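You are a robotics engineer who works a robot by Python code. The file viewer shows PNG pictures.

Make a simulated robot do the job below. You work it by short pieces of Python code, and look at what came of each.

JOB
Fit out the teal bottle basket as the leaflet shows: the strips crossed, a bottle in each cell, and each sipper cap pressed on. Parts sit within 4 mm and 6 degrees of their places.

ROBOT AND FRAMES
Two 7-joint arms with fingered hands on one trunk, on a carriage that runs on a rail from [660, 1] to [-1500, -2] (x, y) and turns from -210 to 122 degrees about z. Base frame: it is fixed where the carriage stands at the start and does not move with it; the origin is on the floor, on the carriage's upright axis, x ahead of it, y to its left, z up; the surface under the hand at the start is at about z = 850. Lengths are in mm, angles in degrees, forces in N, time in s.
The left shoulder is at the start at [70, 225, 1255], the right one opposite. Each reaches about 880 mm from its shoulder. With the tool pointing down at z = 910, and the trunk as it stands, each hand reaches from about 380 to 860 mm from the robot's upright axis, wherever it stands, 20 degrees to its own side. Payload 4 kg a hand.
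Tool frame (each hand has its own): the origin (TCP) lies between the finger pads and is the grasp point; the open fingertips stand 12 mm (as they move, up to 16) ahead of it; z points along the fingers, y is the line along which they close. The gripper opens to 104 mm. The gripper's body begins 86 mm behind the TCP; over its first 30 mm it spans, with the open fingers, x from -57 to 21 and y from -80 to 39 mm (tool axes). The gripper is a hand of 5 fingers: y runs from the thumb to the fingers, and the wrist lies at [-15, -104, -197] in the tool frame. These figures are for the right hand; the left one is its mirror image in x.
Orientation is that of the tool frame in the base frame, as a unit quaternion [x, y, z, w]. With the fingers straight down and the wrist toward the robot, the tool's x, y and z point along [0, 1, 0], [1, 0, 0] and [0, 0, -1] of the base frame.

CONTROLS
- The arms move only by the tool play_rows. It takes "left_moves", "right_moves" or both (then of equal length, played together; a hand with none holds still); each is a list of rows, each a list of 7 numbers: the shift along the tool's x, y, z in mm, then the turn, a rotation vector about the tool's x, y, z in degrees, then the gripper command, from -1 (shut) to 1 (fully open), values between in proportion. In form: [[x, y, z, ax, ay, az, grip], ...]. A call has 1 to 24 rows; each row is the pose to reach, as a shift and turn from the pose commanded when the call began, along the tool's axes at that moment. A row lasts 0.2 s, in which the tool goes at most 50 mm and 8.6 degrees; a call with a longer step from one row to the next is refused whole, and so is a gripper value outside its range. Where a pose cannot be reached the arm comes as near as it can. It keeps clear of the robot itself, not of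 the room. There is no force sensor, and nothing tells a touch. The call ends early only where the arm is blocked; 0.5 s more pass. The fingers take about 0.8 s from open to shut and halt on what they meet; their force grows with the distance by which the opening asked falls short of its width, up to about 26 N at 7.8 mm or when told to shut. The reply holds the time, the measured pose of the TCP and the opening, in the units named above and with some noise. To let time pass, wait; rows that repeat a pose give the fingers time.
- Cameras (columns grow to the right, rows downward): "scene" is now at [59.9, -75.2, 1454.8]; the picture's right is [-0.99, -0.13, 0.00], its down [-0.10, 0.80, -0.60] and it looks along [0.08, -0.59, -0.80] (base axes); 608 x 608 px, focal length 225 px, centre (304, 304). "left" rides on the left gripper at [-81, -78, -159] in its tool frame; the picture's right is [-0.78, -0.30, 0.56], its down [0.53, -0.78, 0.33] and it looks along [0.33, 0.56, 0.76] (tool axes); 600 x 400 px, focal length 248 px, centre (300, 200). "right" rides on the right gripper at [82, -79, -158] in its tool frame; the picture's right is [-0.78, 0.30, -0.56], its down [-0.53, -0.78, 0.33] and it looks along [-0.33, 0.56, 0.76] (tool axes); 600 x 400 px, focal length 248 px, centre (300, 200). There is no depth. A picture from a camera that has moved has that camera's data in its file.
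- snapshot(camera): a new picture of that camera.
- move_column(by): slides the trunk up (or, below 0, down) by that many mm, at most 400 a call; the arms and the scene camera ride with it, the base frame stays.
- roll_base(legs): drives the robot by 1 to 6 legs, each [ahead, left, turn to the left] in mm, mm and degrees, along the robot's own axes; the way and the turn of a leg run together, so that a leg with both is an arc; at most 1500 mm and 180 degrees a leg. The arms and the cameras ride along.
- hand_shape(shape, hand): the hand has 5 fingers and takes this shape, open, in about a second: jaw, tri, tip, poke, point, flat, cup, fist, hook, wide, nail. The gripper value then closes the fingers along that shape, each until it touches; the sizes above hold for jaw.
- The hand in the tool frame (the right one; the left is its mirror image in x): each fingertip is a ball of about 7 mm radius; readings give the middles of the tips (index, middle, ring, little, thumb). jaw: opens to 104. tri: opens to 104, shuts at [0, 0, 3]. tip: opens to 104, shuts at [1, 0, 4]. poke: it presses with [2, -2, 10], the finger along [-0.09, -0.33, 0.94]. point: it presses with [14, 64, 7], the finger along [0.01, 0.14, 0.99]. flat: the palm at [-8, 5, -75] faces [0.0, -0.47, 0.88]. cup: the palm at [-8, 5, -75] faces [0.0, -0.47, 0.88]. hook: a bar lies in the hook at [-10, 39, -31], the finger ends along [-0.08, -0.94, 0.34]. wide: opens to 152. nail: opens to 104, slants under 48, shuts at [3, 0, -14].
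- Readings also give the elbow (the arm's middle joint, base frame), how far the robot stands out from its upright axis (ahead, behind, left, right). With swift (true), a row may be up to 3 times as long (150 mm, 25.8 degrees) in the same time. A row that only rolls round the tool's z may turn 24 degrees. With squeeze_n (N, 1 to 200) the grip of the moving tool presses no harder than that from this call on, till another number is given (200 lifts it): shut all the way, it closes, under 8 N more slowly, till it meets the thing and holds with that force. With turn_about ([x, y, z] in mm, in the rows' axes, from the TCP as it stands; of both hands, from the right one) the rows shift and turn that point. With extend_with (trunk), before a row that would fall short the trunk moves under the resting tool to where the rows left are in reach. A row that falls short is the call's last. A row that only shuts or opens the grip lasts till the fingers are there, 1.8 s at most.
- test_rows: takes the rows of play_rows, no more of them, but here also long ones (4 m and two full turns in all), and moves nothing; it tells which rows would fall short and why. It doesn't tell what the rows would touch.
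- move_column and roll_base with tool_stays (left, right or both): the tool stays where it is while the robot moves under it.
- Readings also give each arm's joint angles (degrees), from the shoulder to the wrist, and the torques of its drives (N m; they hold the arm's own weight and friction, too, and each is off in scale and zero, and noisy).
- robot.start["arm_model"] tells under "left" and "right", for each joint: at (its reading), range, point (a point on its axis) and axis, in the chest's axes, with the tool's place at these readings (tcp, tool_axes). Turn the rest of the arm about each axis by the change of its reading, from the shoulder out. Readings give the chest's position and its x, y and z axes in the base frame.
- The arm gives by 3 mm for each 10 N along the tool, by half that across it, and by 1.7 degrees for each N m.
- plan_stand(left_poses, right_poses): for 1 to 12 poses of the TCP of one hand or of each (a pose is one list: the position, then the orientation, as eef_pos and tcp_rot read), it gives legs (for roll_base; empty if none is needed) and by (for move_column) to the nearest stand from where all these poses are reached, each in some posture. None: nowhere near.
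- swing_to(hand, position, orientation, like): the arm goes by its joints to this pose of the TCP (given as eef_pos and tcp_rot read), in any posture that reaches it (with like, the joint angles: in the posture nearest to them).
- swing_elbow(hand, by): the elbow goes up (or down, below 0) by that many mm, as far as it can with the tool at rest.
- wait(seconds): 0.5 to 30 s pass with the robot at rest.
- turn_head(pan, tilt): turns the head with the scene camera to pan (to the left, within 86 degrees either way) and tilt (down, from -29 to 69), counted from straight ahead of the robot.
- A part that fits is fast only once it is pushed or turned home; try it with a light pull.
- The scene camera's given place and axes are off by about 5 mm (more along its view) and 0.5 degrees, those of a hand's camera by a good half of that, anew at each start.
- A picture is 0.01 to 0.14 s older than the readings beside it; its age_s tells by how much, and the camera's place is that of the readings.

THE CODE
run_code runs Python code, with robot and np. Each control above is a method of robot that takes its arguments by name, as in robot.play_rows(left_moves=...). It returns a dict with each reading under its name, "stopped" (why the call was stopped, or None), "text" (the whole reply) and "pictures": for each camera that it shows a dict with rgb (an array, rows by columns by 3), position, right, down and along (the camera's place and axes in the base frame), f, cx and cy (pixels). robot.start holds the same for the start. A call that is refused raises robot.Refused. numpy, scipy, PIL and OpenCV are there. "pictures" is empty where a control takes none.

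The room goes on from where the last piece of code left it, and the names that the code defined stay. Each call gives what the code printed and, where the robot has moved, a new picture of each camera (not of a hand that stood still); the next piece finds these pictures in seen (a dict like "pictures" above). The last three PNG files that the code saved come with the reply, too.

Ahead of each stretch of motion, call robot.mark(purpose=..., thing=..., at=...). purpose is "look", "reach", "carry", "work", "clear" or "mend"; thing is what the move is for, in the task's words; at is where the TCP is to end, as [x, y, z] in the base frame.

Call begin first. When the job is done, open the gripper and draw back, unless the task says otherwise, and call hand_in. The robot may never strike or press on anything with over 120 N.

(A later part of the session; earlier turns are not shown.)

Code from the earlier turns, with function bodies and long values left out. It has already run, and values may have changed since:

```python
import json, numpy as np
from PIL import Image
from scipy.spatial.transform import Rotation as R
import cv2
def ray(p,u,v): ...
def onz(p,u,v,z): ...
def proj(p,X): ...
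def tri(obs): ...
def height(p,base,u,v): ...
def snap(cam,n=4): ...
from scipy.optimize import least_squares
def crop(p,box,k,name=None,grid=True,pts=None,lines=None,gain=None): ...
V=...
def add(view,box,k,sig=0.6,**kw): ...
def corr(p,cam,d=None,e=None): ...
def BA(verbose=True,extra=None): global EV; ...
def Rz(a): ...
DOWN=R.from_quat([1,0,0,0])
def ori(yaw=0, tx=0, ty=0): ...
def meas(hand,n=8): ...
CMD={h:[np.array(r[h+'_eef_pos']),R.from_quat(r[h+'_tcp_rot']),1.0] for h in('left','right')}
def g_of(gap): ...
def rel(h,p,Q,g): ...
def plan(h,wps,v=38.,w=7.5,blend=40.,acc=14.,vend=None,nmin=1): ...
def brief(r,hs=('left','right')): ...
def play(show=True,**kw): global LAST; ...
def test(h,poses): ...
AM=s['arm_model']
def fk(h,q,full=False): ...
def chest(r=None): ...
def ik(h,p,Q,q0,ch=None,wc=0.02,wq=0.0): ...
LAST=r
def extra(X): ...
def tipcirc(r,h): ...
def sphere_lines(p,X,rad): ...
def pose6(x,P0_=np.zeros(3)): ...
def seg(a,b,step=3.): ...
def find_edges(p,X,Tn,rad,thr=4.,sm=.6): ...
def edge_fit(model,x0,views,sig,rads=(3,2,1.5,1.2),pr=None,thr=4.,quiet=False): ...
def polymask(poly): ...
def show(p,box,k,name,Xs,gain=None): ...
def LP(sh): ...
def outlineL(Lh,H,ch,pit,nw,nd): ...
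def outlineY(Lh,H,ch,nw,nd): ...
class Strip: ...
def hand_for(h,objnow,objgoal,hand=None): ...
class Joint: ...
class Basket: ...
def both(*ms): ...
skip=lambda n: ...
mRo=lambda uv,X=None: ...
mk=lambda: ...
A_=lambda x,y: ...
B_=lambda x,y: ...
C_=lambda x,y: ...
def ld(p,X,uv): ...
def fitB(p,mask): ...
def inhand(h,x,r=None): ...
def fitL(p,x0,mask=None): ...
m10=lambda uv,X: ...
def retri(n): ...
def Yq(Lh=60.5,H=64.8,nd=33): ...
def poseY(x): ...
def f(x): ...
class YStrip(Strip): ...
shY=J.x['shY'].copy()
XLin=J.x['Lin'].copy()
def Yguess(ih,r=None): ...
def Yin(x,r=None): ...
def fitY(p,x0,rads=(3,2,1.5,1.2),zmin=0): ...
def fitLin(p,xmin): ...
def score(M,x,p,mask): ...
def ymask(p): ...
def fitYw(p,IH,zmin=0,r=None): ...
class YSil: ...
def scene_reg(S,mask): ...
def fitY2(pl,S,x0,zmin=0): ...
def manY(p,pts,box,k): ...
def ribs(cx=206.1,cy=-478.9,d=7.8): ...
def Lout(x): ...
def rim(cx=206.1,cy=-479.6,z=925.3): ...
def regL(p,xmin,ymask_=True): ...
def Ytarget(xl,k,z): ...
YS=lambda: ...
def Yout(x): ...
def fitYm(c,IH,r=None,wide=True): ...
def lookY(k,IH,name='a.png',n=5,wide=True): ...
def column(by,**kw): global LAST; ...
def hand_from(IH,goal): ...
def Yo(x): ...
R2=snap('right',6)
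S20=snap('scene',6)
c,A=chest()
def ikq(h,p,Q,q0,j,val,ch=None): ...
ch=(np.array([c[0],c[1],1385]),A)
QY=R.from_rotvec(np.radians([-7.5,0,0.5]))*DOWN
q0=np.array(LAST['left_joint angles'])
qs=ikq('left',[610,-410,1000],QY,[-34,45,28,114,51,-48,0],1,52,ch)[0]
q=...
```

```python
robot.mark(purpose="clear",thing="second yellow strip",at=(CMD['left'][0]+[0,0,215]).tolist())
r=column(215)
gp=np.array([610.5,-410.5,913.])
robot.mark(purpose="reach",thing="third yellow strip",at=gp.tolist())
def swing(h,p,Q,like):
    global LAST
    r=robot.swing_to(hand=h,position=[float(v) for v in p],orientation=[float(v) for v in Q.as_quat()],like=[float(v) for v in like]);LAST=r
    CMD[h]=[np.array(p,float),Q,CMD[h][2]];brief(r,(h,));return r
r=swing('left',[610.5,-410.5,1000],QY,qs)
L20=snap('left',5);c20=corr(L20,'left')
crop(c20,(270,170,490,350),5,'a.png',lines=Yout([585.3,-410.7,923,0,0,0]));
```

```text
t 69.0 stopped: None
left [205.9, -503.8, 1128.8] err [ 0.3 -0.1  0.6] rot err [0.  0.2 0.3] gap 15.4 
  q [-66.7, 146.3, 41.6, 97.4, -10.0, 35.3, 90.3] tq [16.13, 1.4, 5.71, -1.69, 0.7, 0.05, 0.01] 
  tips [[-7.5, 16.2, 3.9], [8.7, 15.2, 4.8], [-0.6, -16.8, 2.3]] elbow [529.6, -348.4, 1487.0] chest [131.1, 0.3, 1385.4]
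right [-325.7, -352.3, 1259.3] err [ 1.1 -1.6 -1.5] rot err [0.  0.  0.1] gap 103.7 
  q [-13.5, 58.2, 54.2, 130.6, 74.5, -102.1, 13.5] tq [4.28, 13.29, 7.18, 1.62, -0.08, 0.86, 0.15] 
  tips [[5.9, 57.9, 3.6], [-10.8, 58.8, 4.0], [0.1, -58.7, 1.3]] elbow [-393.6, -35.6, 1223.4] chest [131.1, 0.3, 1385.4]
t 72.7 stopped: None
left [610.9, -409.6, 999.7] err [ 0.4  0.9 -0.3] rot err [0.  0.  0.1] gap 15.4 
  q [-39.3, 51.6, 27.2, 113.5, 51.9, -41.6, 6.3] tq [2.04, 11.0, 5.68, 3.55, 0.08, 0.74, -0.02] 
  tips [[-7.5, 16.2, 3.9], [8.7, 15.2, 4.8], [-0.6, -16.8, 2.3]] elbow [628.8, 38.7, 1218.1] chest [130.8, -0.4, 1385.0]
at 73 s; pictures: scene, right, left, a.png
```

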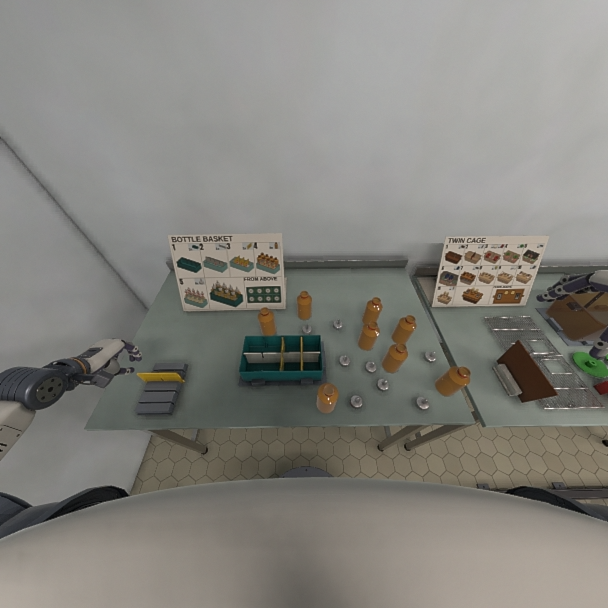

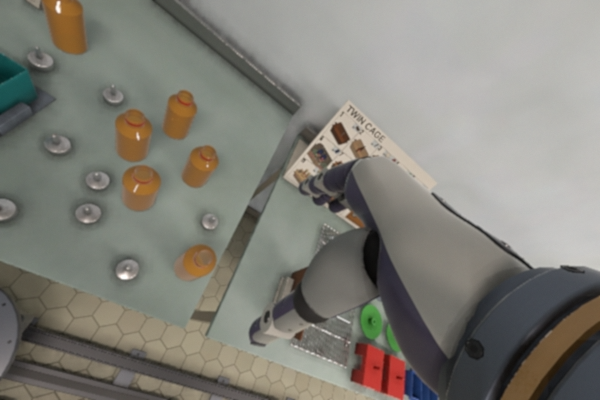

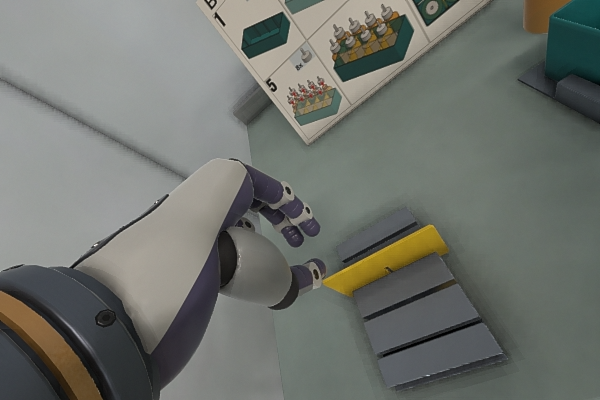

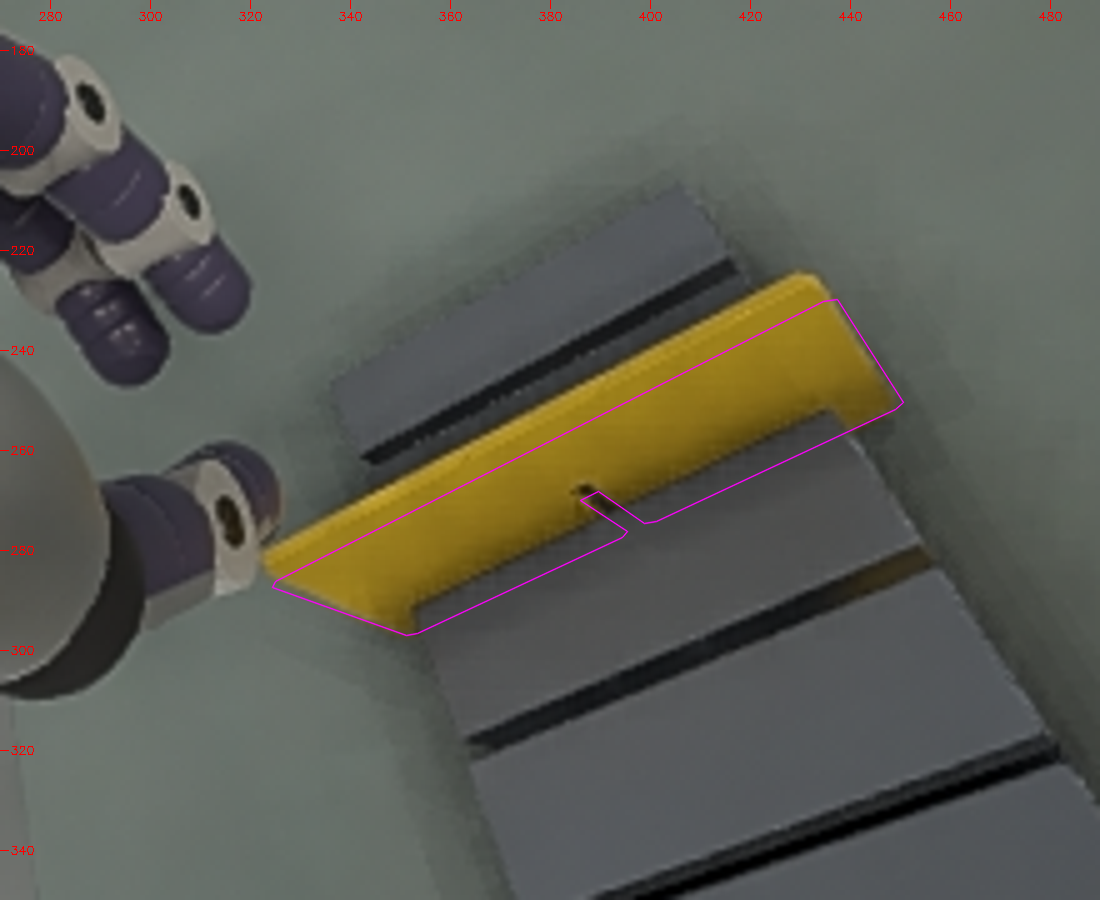

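```python
gp=np.array([610.5,-413.8,913.])
r=play(left=plan('left',[(gp+[0,0,25],None,None,25),(gp,None,None,10)],blend=10),show=False)
r=play(left=[(gp,QY,-0.979)],squeeze_n=200)
L21=snap('left',3);crop(L21,(250,150,470,330),5,'a.png')
pH,QH=hand_for('left',(np.array([585.4,-412.5,923]),R.identity()),([271.5,-479.3,999],Rz(-90)))
p0=CMD['left'][0]
ps=plan('left',[(p0+[0,0,32],None,None,14),(p0+[0,0,105],None,None,30),(pH+[25,5,22],QH,None,42),(pH,QH,None,15)],blend=25,w=8)
print(len(ps),pH);t=test('left',ps[:23]+[(pH-[0,0,78],QH,-1)])
```

```text
1 rows
t 76.3 stopped: None
left [611.0, -414.0, 913.0] err [ 0.5 -0.2  0. ] rot err [0.  0.  0.1] gap 0.2 
  q [-31.4, 48.0, 13.5, 101.5, 48.4, -31.8, 1.7] tq [2.74, 11.96, 5.76, 4.27, 0.1, 0.83, -0.04] 
  tips [[-7.6, 4.5, 3.9], [11.6, 5.1, 3.1], [1.7, -6.7, 2.3]] elbow [614.2, 21.6, 1184.5] chest [130.9, -0.2, 1385.0]
["left joints allow a turn about the tool's z of: [10.0, -260.0]"]
19 [ 270.2 -504.4  989. ]
every row is in reach
left fingertips at the last pose, as now bent (base frame): [[265.0, -496.0, 908.0], [265.0, -515.0, 909.0], [285.0, -529.0, 972.0], [287.0, -540.0, 977.0], [277.0, -505.0, 908.0]]
at 76 s; pictures: scene, left, a.png
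```

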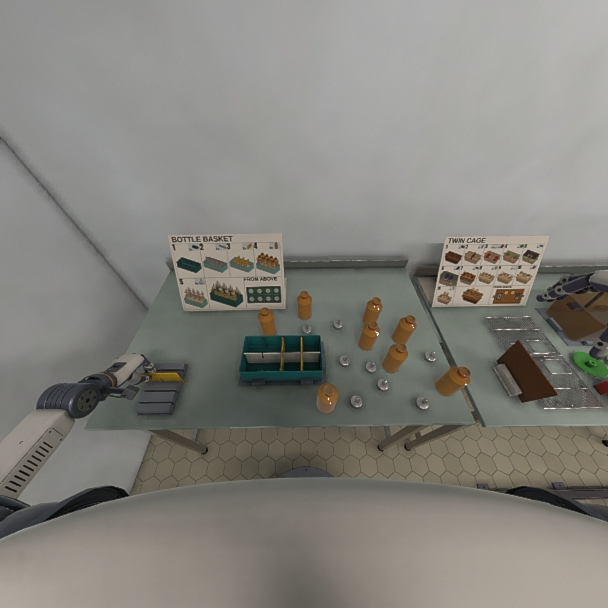

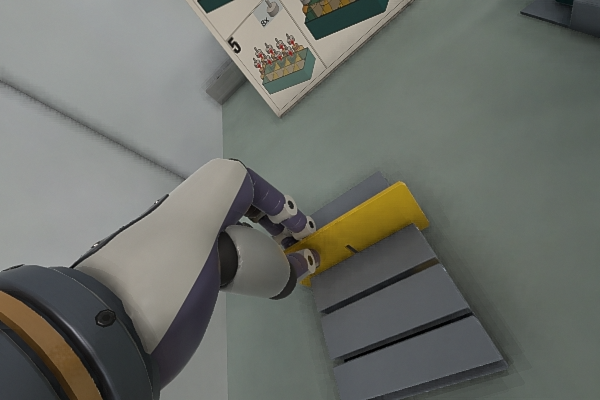

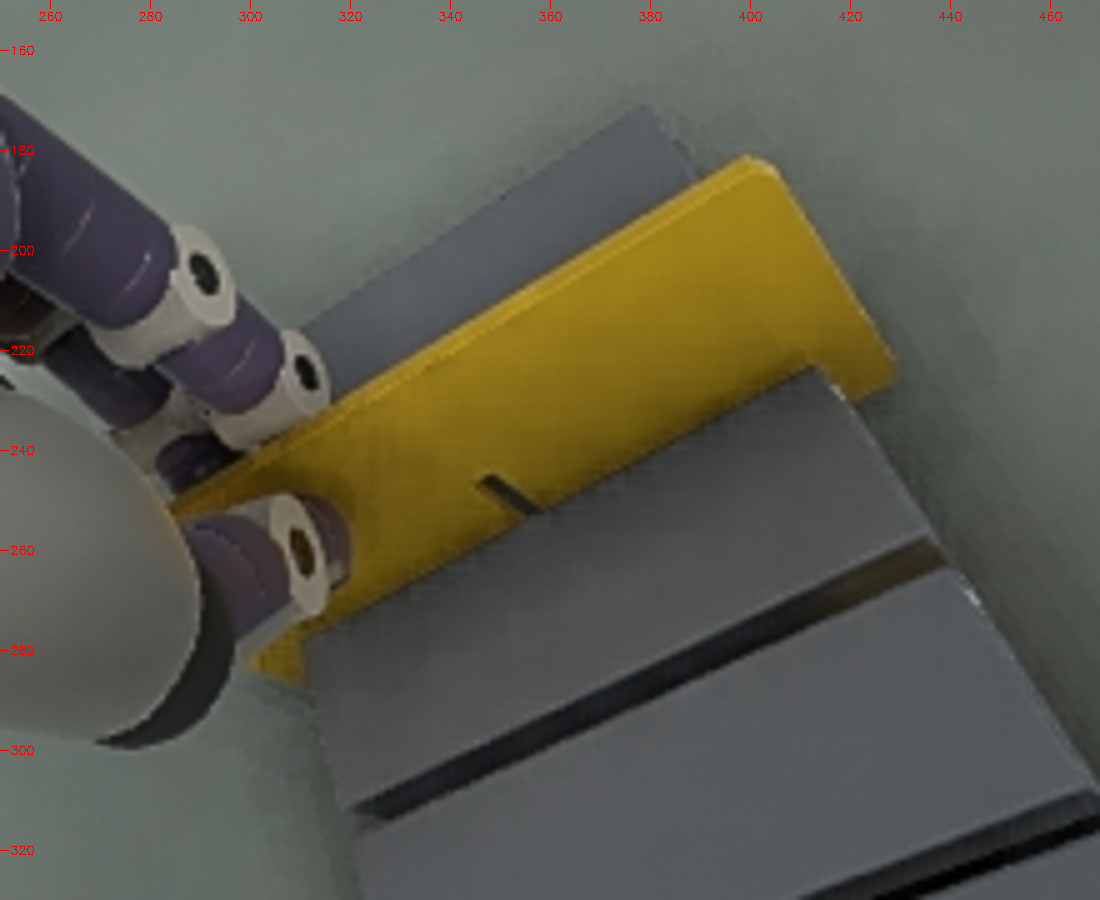

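```python
robot.mark(purpose="carry",thing="third yellow strip",at=pH.tolist())
r=play(left=ps)
def lookY(k,IH,name='a.png',n=5,wide=True):
    L=snap('left',n);c=corr(L,'left');x,Ms=fitYm(c,IH,wide=wide)
    xl,Ml=regL(c,150);IH2=Yin(x);tg,Qg=Ytarget(xl,k,x[2]);t,Q=poseY(x)
    B=t+Q.apply([[-shY[0],0,-shY[1]],[0,0,-shY[1]],[shY[0],0,-shY[1]]]);G=tg+Qg.apply([[-shY[0],0,-shY[1]],[0,0,-shY[1]],[shY[0],0,-shY[1]]])
    print('Y',x,'\nL',xl,'\nin hand',IH2[0],np.degrees((IH2[1]*DOWN.inv()).as_rotvec()),'\nlower edge off (near,mid,far)',(B-G).round(1).tolist(),'z',B[1,2].round(1))
    a=crop(c,(280,160,490,340),6,None,gain=1.6,lines=ribs(xl[0]-.4,xl[1])+Lout(xl))
    for q in (proj(c,Ms(x,'l',c)[0])-[280,160])*6: cv2.circle(a,(int(round(q[0])),int(round(q[1]))),1,(255,0,0),-1)
    Image.fromarray(a).save(name)
    return x,xl,IH2
IH=(np.array([-25,-1,-12]),R.from_rotvec(np.radians([8,0,0]))*DOWN)
x,xl,IH=lookY(1,IH)
```

```text
19 rows
t 80.7 stopped: None
left [270.4, -505.4, 988.0] err [ 0.2 -1.  -1. ] rot err [ 0.2 -0.   0.1] gap 0.2 
  q [31.2, 36.7, -37.4, 89.7, 85.5, -73.5, -63.4] tq [12.25, 5.52, 5.52, 4.78, 0.92, 0.3, 0.0] 
  tips [[-8.8, 2.3, 4.6], [5.6, 6.1, 3.7], [1.7, -6.7, 2.3]] elbow [547.5, -233.5, 1151.8] chest [131.0, -0.3, 1385.0]
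["left joints allow a turn about the tool's z of: [130.0, -160.0]"]
scores [190, 189, 188, 159, 153, 152] of 234
l 106 of 352 median |res| 0.01
Y [ 275.42 -480.99  999.22   -1.84   -1.58   -4.72] 
L [ 209.88 -479.4   922.49    0.06   -0.12    0.18] 
in hand [-24.39  -3.8  -11.73] [9.03 1.7  5.48] 
lower edge off (near,mid,far) [[8.8, -4.1, -1.8], [3.7, -3.8, 0.1], [-1.5, -3.6, 1.9]] z 934.4
at 81 s; pictures: scene, left, a.png
```

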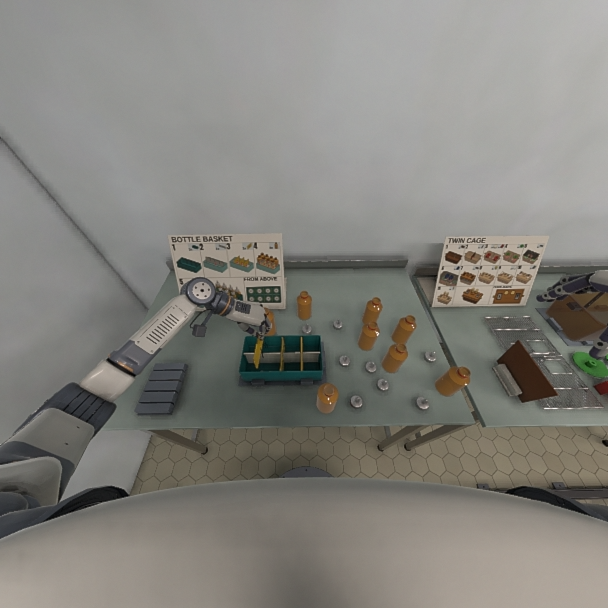

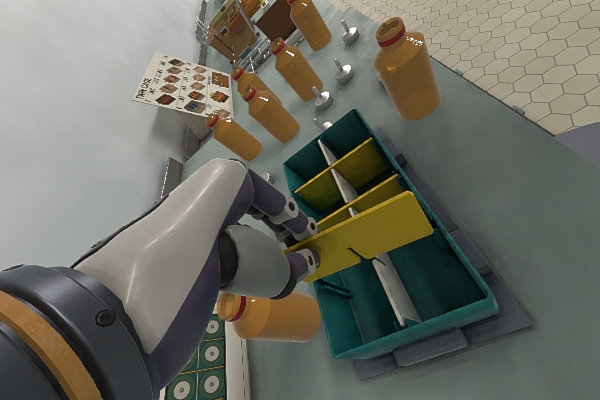

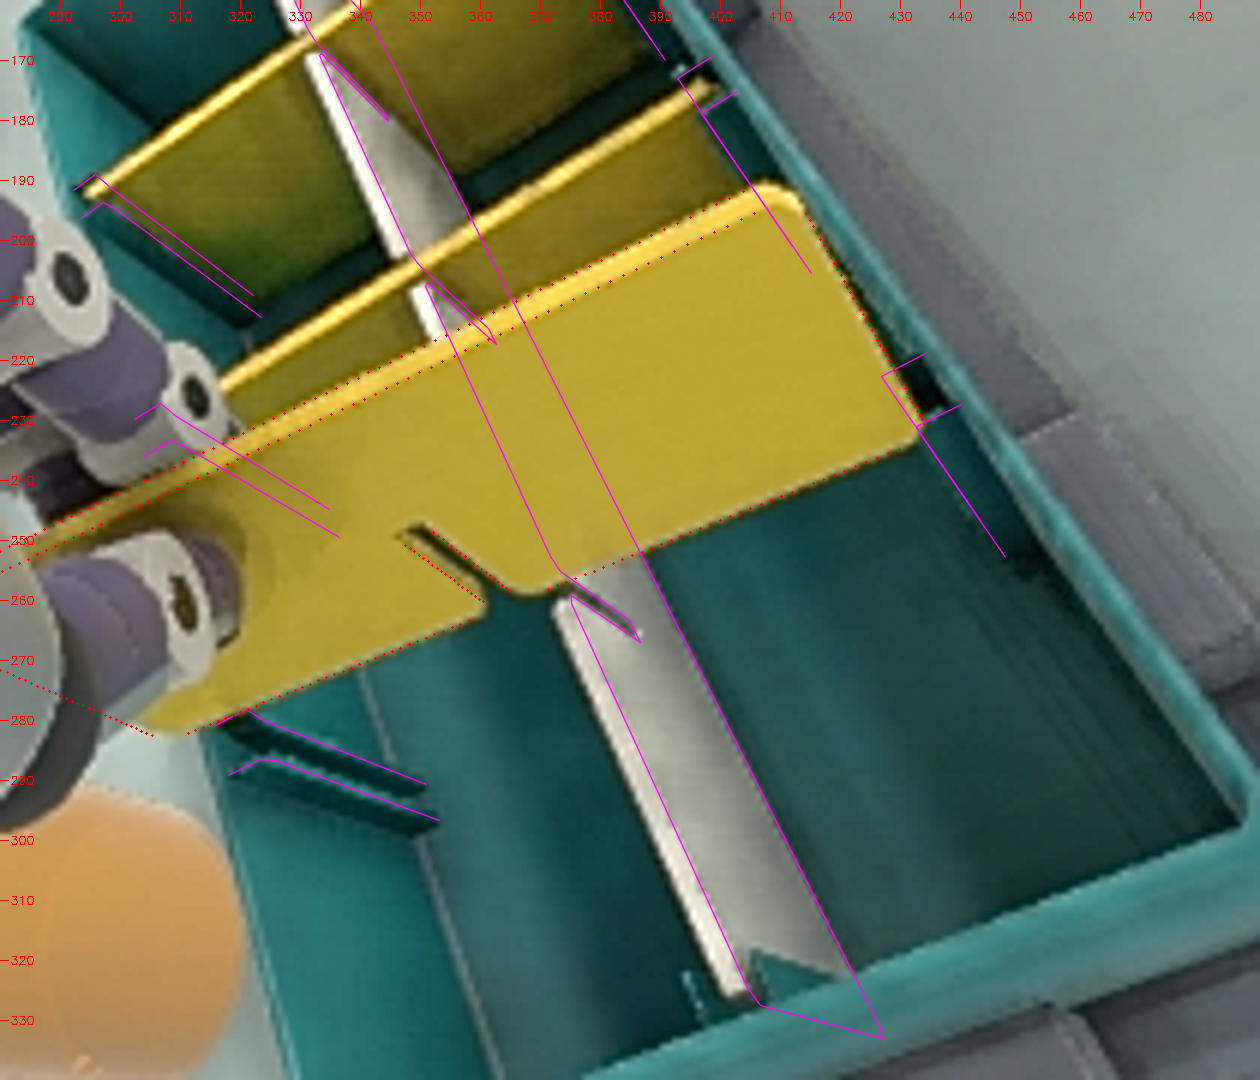

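```python
pH,QH=hand_for('left',poseY(x),Ytarget(xl,1,991))
r=play(left=plan('left',[(pH,QH,None,14)],nmin=3))
x,xl,IH=lookY(1,IH)
```

```text
3 rows
t 82.1 stopped: None
left [270.0, -503.0, 981.3] err [ 0.1 -0.3  1.2] rot err [0.  0.1 0.2] gap 0.2 
  q [28.7, 37.0, -36.1, 90.0, 85.5, -70.5, -60.4] tq [12.0, 5.82, 5.17, 5.19, 0.81, 0.34, 0.01] 
  tips [[-8.8, 2.3, 4.6], [7.9, 6.8, 4.5], [3.1, -7.1, 2.0]] elbow [547.4, -223.3, 1150.4] chest [130.9, -0.5, 1385.0]
["left joints allow a turn about the tool's z of: [140.0, -160.0]"]
scores [175, 158, 146, 144, 143, 116] of 233
l 118 of 365 median |res| 0.07
Y [ 276.83 -479.3   992.76    1.46   -0.15   -9.86] 
L [ 208.79 -477.97  922.48   -0.02   -0.12    0.09] 
in hand [-23.31  -7.28 -11.96] [ 9.52 -0.7  15.4 ] 
lower edge off (near,mid,far) [[15.3, -0.6, 1.6], [4.8, 0.3, 0.0], [-5.7, 1.2, -1.5]] z 927.9
at 82 s; pictures: scene, left, a.png
```

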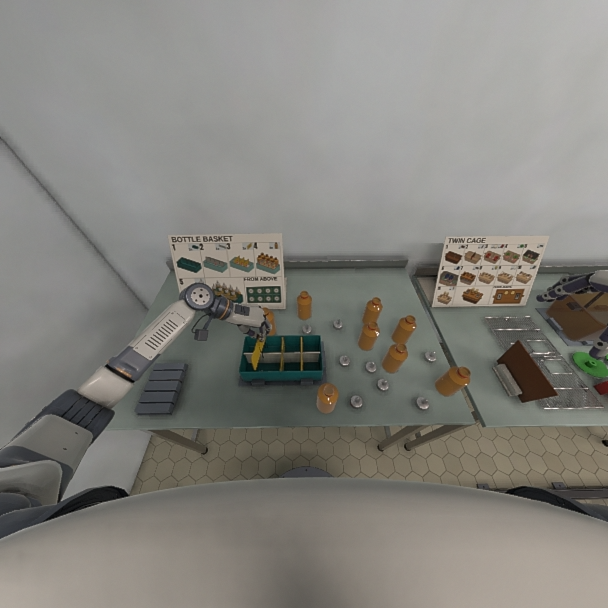

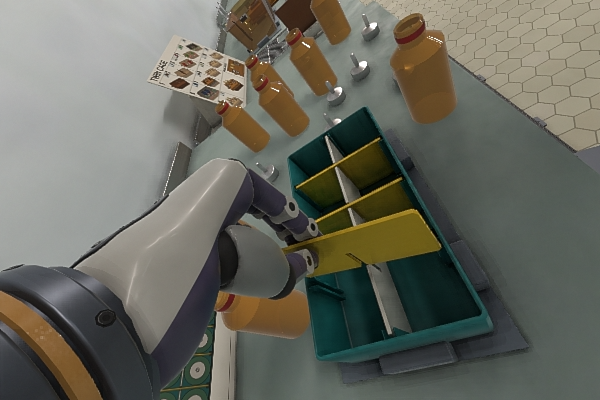

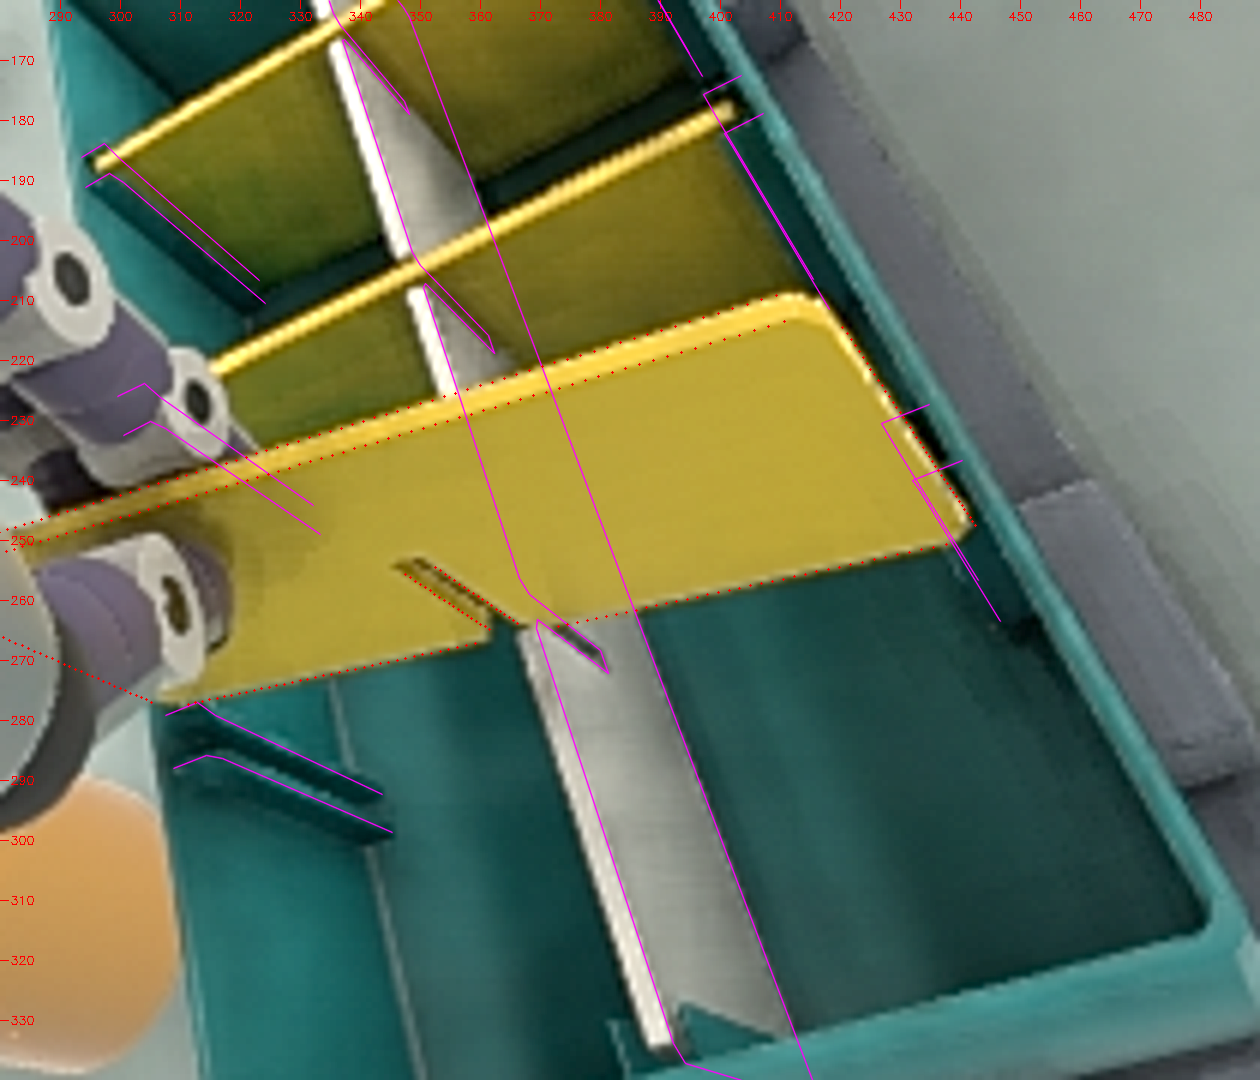

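```python
robot.mark(purpose="mend",thing="third yellow strip",at=CMD['left'][0].tolist())
r=play(left=[tuple(CMD['left'])]*2,squeeze_n=8)
x,xl,IH=lookY(1,IH)
```

```text
2 rows
t 83.0 stopped: None
left [270.1, -503.1, 981.4] err [ 0.2 -0.4  1.3] rot err [-0.1  0.   0.1] gap 0.2 
  q [28.7, 37.0, -36.1, 90.0, 85.5, -70.5, -60.4] tq [12.37, 5.35, 5.15, 5.22, 0.91, 0.28, 0.03] 
  tips [[-8.8, 2.7, 4.3], [7.9, 6.8, 4.5], [0.5, -8.0, 2.6]] elbow [547.4, -223.3, 1150.4] chest [130.9, -0.4, 1385.0]
["left joints allow a turn about the tool's z of: [140.0, -160.0]"]
scores [190, 190, 189, 189, 169, 147] of 232
l 127 of 365 median |res| 0.11
Y [ 274.66 -478.95  990.04    0.67    1.06   -6.1 ] 
L [ 208.62 -478.61  922.49   -0.05   -0.12    0.07] 
in hand [-23.88  -5.53  -8.83] [ 8.15  0.25 11.65] 
lower edge off (near,mid,far) [[7.9, 0.2, 0.7], [1.3, 0.5, 0.0], [-5.2, 0.9, -0.6]] z 925.2
at 83 s; pictures: scene, a.png
```

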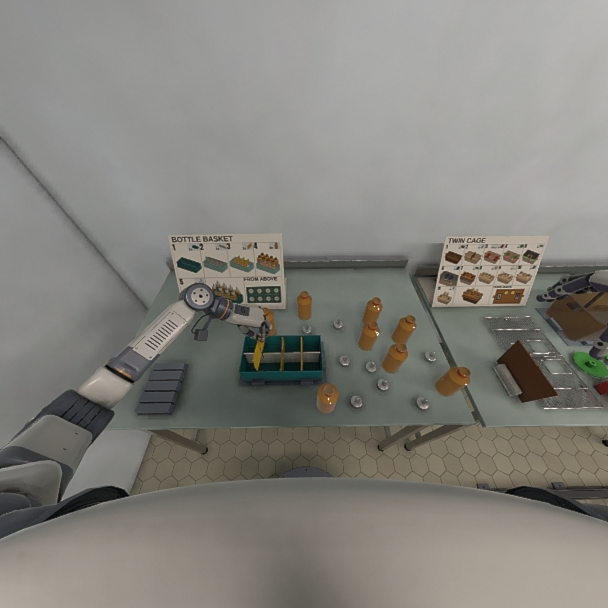

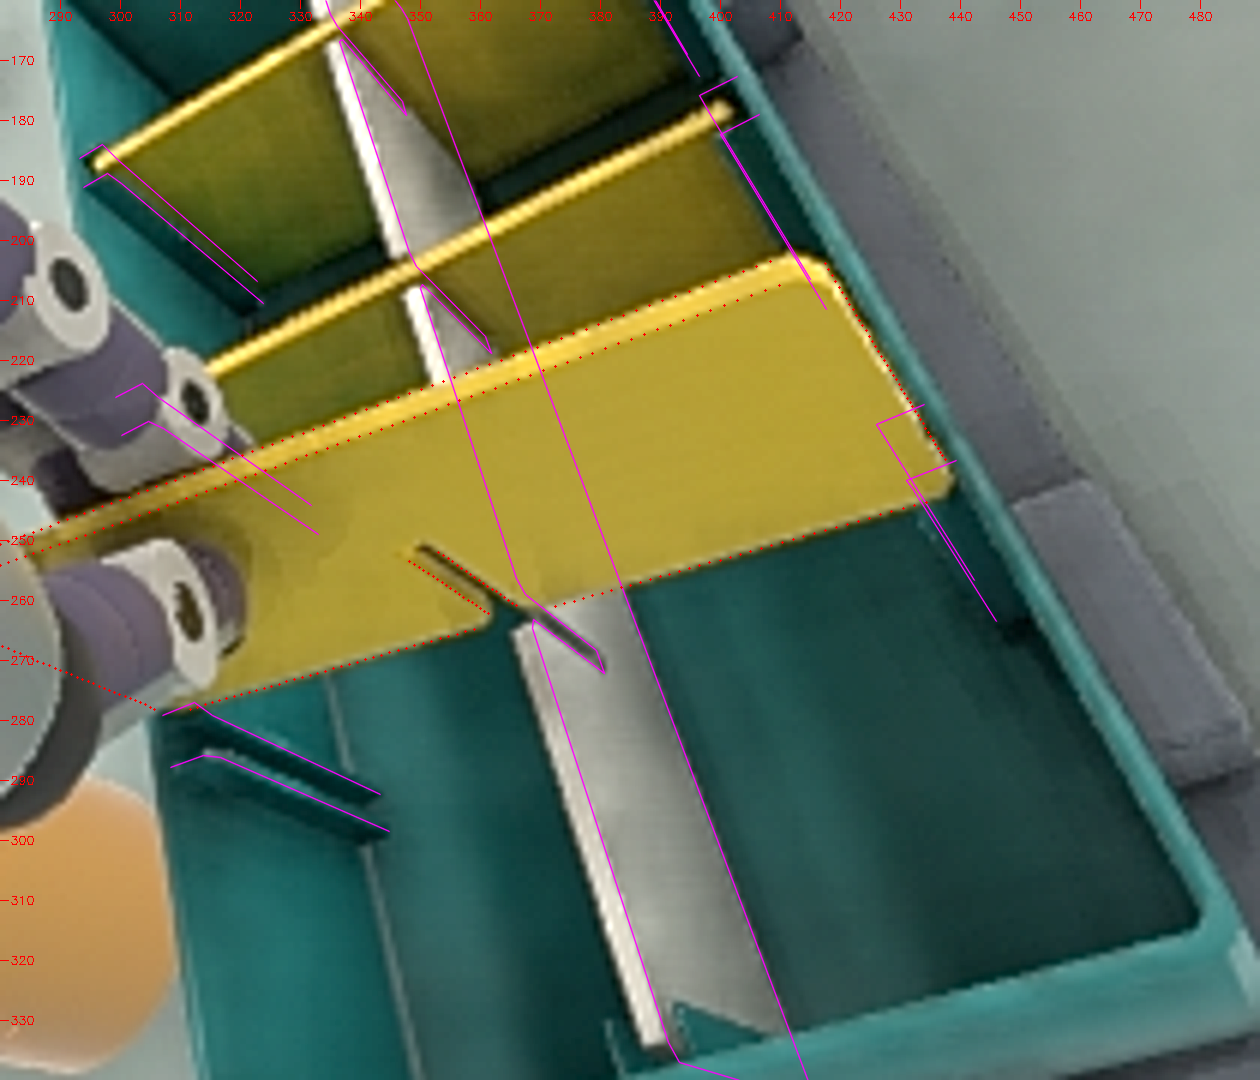

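```python
robot.mark(purpose="carry",thing="third yellow strip",at=(CMD['left'][0]-[0,0,69]).tolist())
pH,QH=hand_for('left',poseY(x),Ytarget(xl,1,x[2]))
r=play(left=plan('left',[(pH,QH,None,14)],nmin=2))
x,xl,IH=lookY(1,IH)
def sceneY(k,z,name='b.png'):
    S=snap('scene',8);X=np.array([XLin[0]+k*63.67,XLin[1],z]);ux=proj(corr(S,'scene'),X)
    ps_,d=scene_reg(S,lambda uv,X:(abs(uv[:,0]-ux[0])>9)&(X[:,1]>-500));print(d)
    crop(ps_,(ux[0]-20,ux[1]-20,ux[0]+50,ux[1]+40),16,name,gain=1.5,lines=Yo([*X,0,0,0])+Lout(XLin))
sceneY(1,991.5)
```

```text
3 rows
t 84.1 stopped: None
left [270.5, -502.4, 979.7] err [ 0.3  0.5 -0.7] rot err [-0.2  0.1  0.2] gap 0.2 
  q [26.4, 38.2, -35.6, 94.0, 80.9, -66.2, -53.2] tq [12.25, 4.94, 5.15, 5.16, 0.68, 0.44, 0.04] 
  tips [[-8.4, 4.2, 4.8], [8.2, 6.2, 3.7], [0.9, -8.2, 3.1]] elbow [554.6, -210.1, 1145.3] chest [130.9, -0.4, 1385.0]
["left joints allow a turn about the tool's z of: [150.0, -150.0]"]
scores [180, 179, 179, 157, 145, 110] of 238
l 124 of 373 median |res| 0.12
Y [ 270.34 -475.42  991.91   -2.77    0.7     8.17] 
L [ 208.91 -480.79  922.5     0.24   -0.12    0.37] 
in hand [-26.64  -3.61 -12.42] [7.19 3.34 3.82] 
lower edge off (near,mid,far) [[-11.1, 1.2, -2.8], [-2.7, 1.9, 0.1], [5.7, 2.6, 3.0]] z 927.1
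[ 0.36  0.39 -0.03]
at 84 s; pictures: scene, left, a.png, b.png
```

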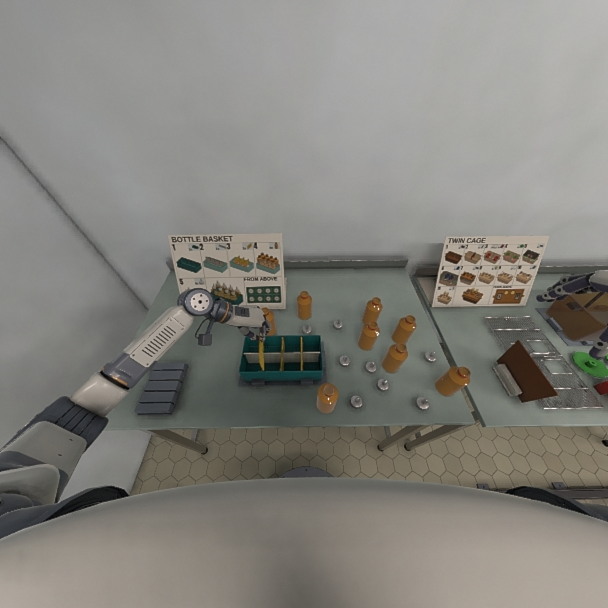

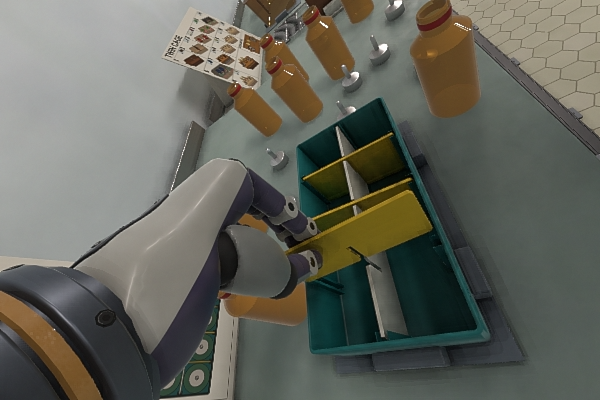

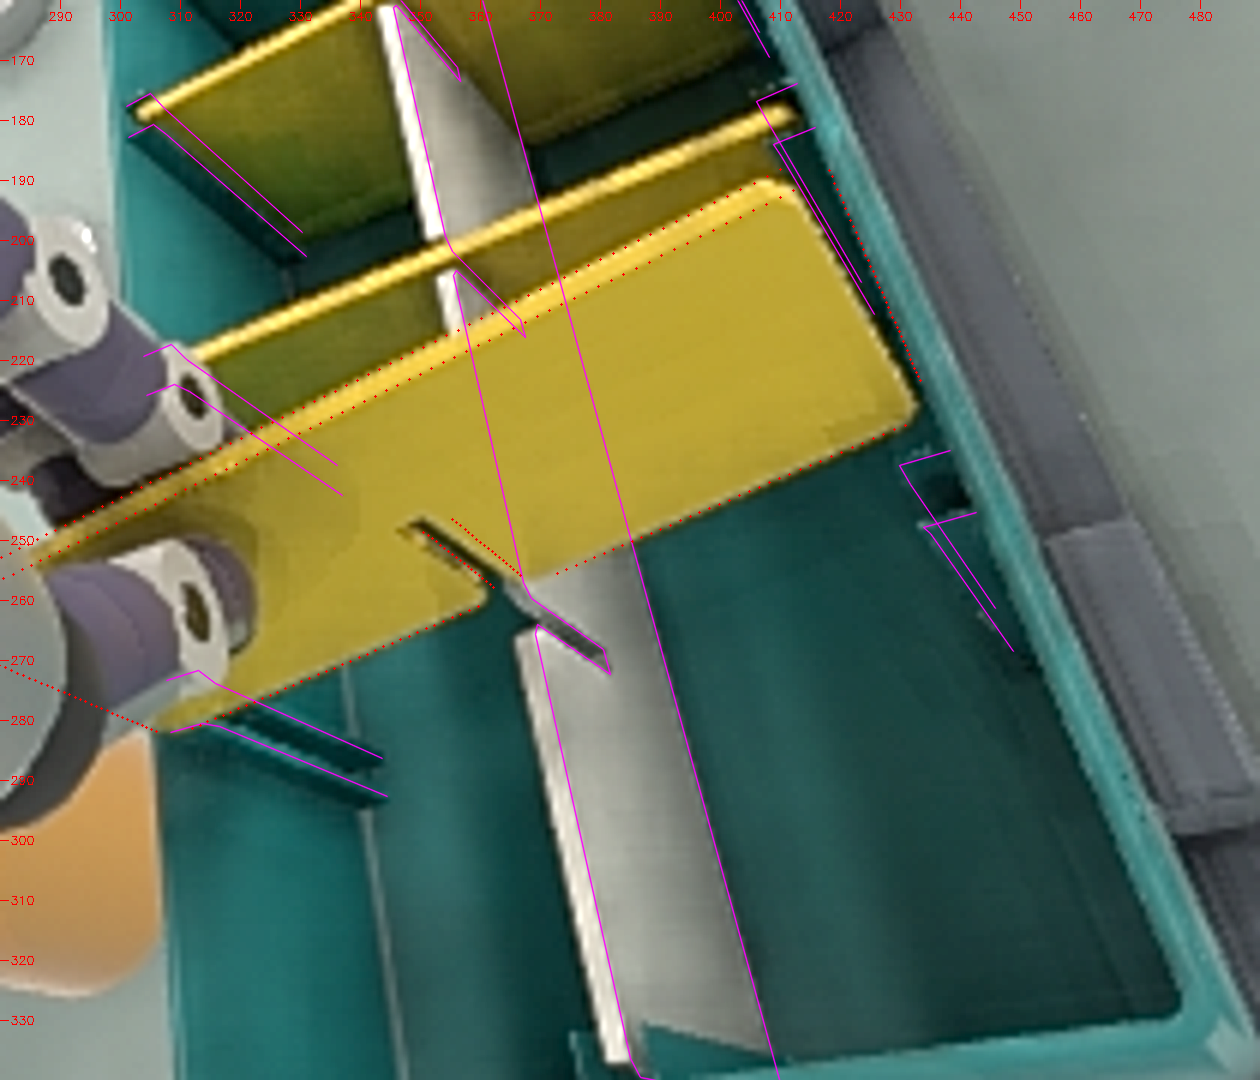

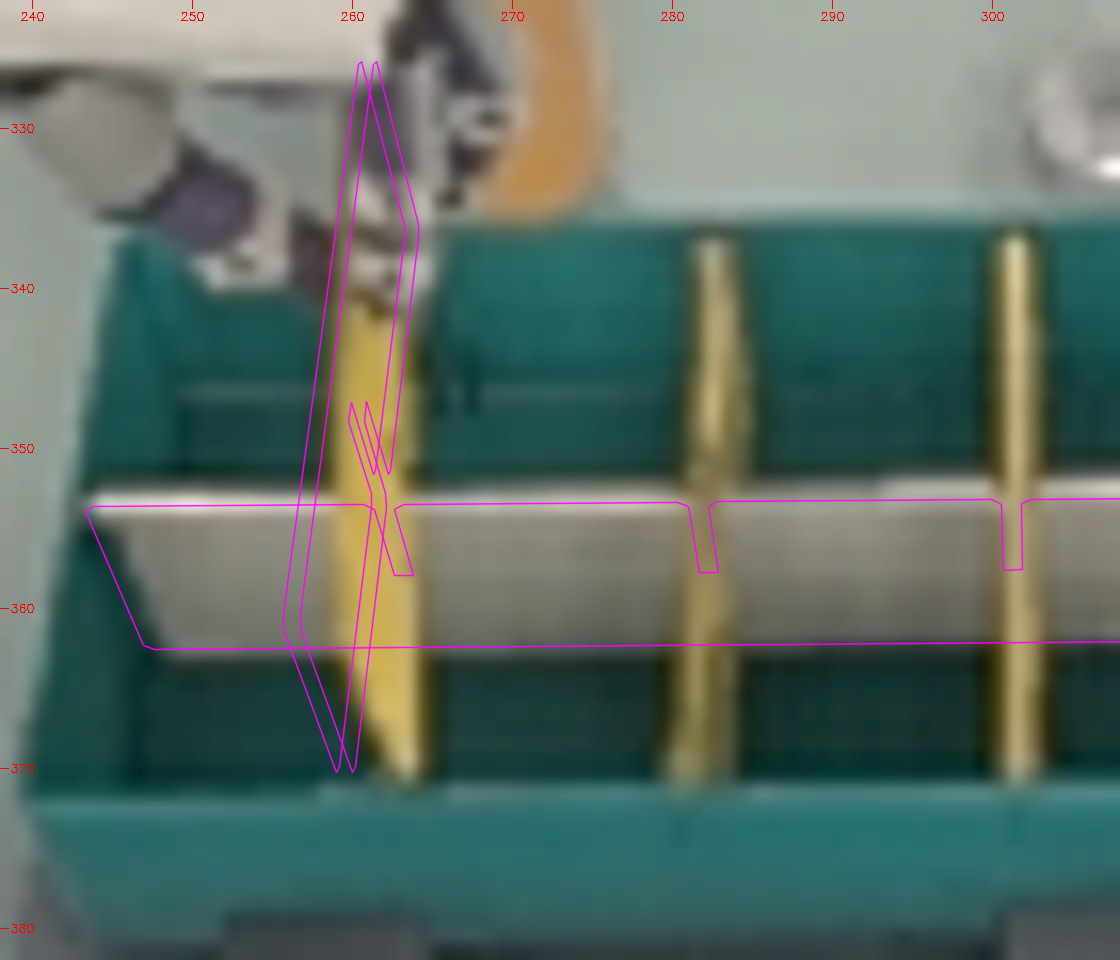

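```python
IHg=(np.array([-24.6,-2.0,-11.5]),R.from_rotvec(np.radians([8,1.2,1.5]))*DOWN)
pH,QH=hand_from(IHg,Ytarget(xl,1,992))
print(pH-CMD['left'][0])
r=play(left=plan('left',[(pH,QH,None,14)],nmin=3))
LAST=robot.wait(seconds=1.0)
x,xl,IH=lookY(1,IHg);sceneY(1,991.5)
```

```text
[-0.6  -2.   -0.04]
5 rows
t 85.3 stopped: None
left [270.4, -506.3, 981.0] err [ 0.8 -1.4  0.7] rot err [0.1 0.1 0.1] gap 0.2 
  q [30.6, 36.1, -37.3, 88.2, 85.8, -72.9, -63.4] tq [12.97, 4.45, 5.07, 4.69, 0.95, 0.19, -0.01] 
  tips [[-8.4, 4.2, 4.8], [8.2, 6.2, 3.7], [0.9, -8.2, 3.1]] elbow [546.3, -232.3, 1150.8] chest [130.9, -0.4, 1385.0]
["left joints allow a turn about the tool's z of: [130.0, -160.0]"]
scores [206, 206, 205, 170, 160, 159] of 231
l 118 of 365 median |res| 0.02
Y [ 273.87 -480.12  989.63   -0.26    0.84   -2.6 ] 
L [ 209.82 -478.27  922.51    0.09   -0.12    0.11] 
in hand [-26.09  -3.16  -8.54] [7.3  1.52 4.4 ] 
lower edge off (near,mid,far) [[2.4, -2.2, -0.3], [-0.5, -2.1, 0.0], [-3.3, -2.1, 0.3]] z 924.8
[ 0.45  0.52 -0.04]
at 86 s; pictures: scene, left, a.png, b.png
```

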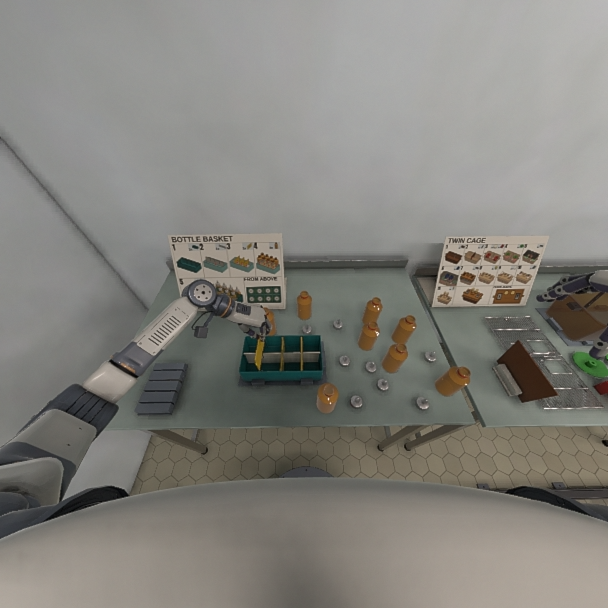

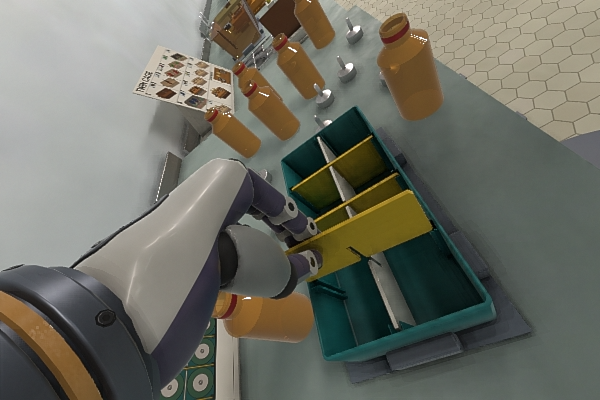

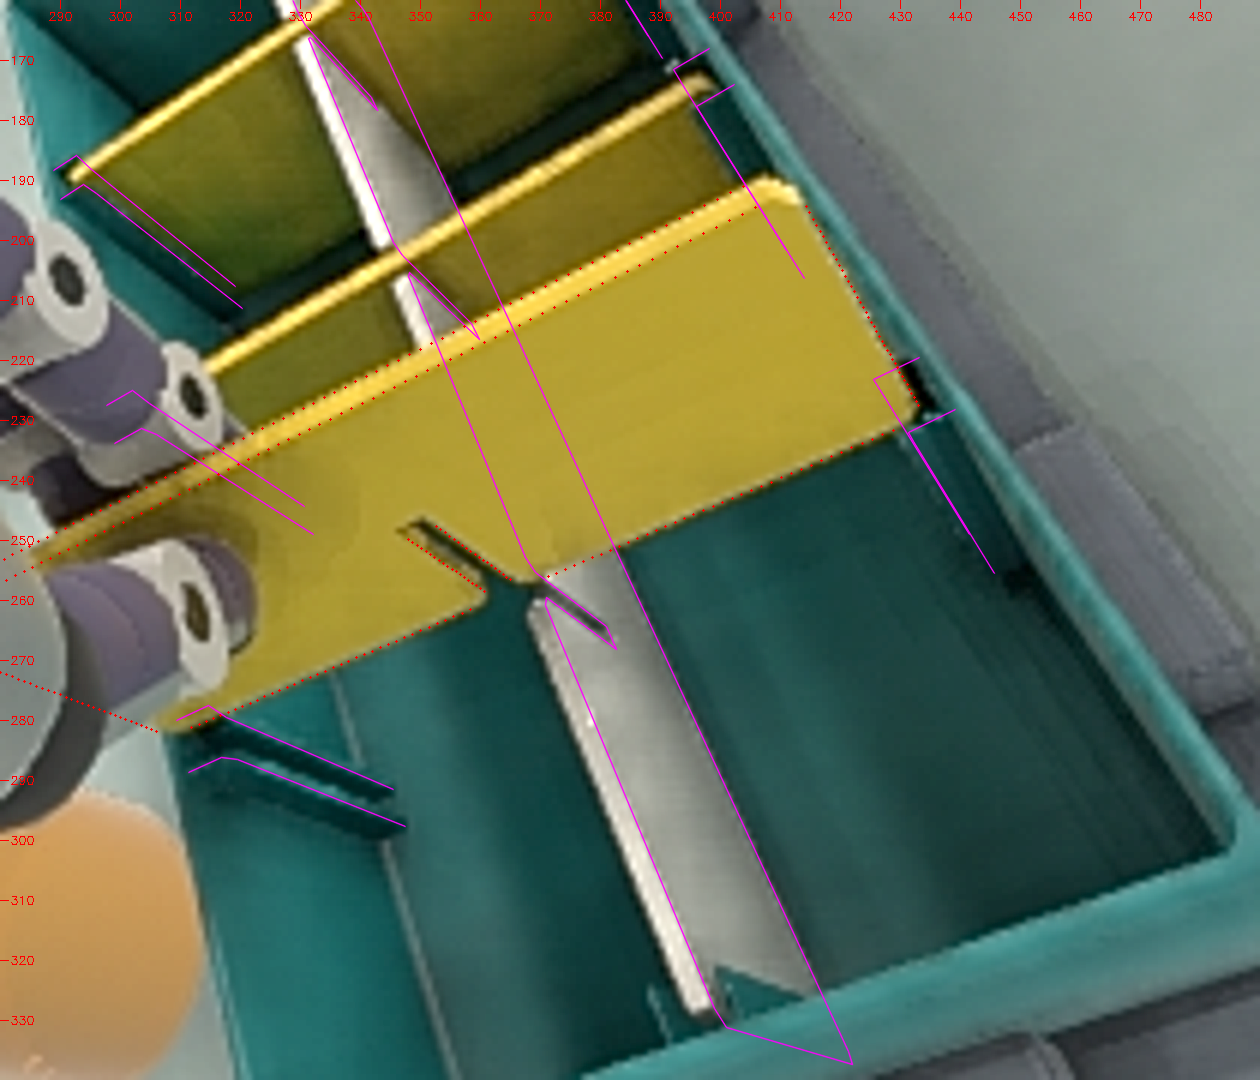

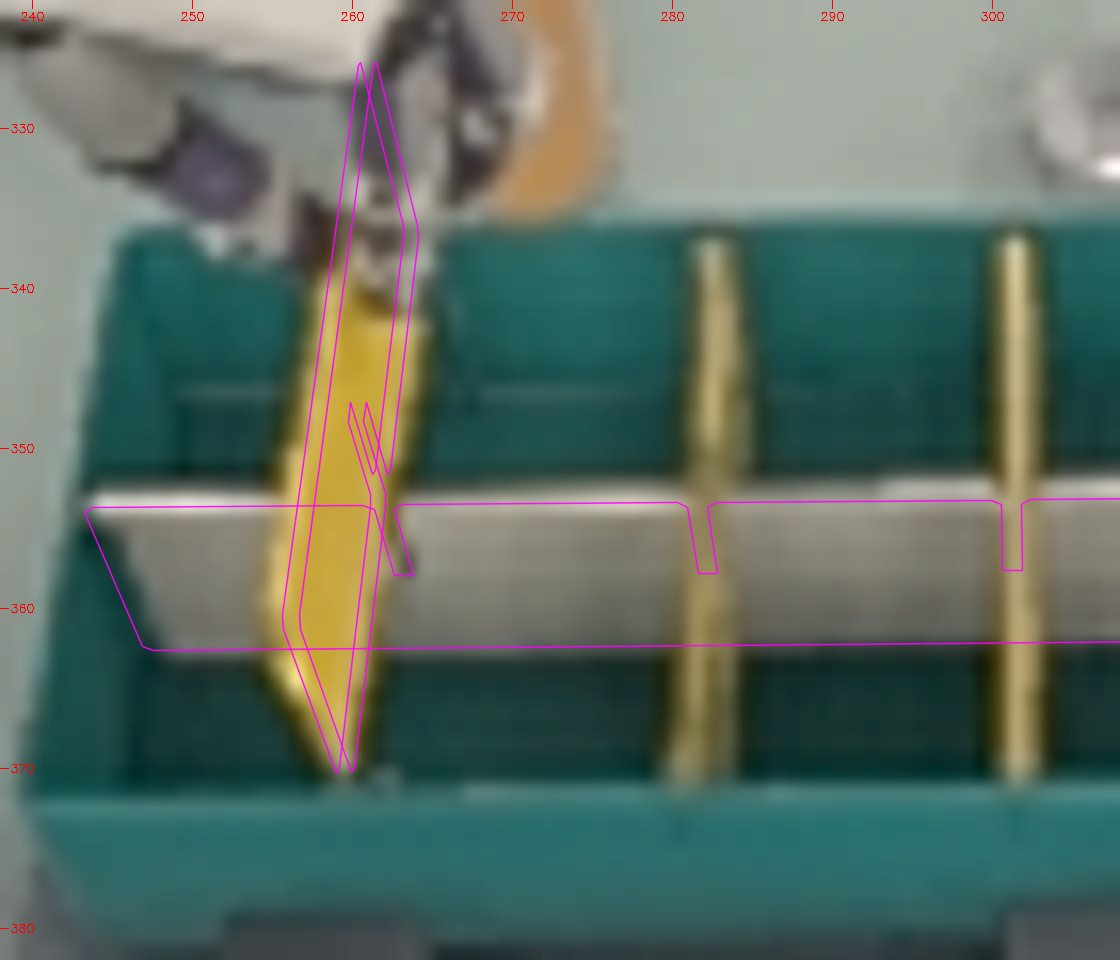

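```python
pH,QH=hand_for('left',poseY(x),Ytarget(xl,1,x[2]))
pH=pH+[-.2,-.5,0]
r=play(left=plan('left',[(pH,QH,None,14)],nmin=2))
x,xl,IH=lookY(1,IH,wide=False)
```

```text
2 rows
t 87.0 stopped: None
left [269.8, -503.2, 981.3] err [-0.4  0.5  1.1] rot err [-0.3 -0.1  0. ] gap 0.2 
  q [29.8, 36.8, -37.3, 90.3, 83.7, -71.4, -59.7] tq [12.16, 5.78, 5.25, 5.11, 0.77, 0.36, 0.05] 
  tips [[-9.0, 3.8, 4.3], [8.2, 6.2, 3.7], [0.9, -8.2, 3.1]] elbow [548.6, -227.9, 1150.3] chest [130.9, -0.3, 1385.0]
["left joints allow a turn about the tool's z of: [140.0, -160.0]"]
scores [199, 199, 198, 198, 198, 198] of 234
l 117 of 364 median |res| 0.11
Y [ 272.52 -477.66  991.33   -0.22   -0.14   -0.06] 
L [ 209.14 -478.1   922.52    0.09   -0.11    0.33] 
in hand [-25.46  -3.47 -10.01] [7.19 1.11 4.53] 
lower edge off (near,mid,far) [[0.3, -0.1, -0.2], [-0.0, -0.1, 0.0], [-0.3, -0.1, 0.2]] z 926.5
at 87 s; pictures: scene, a.png
```

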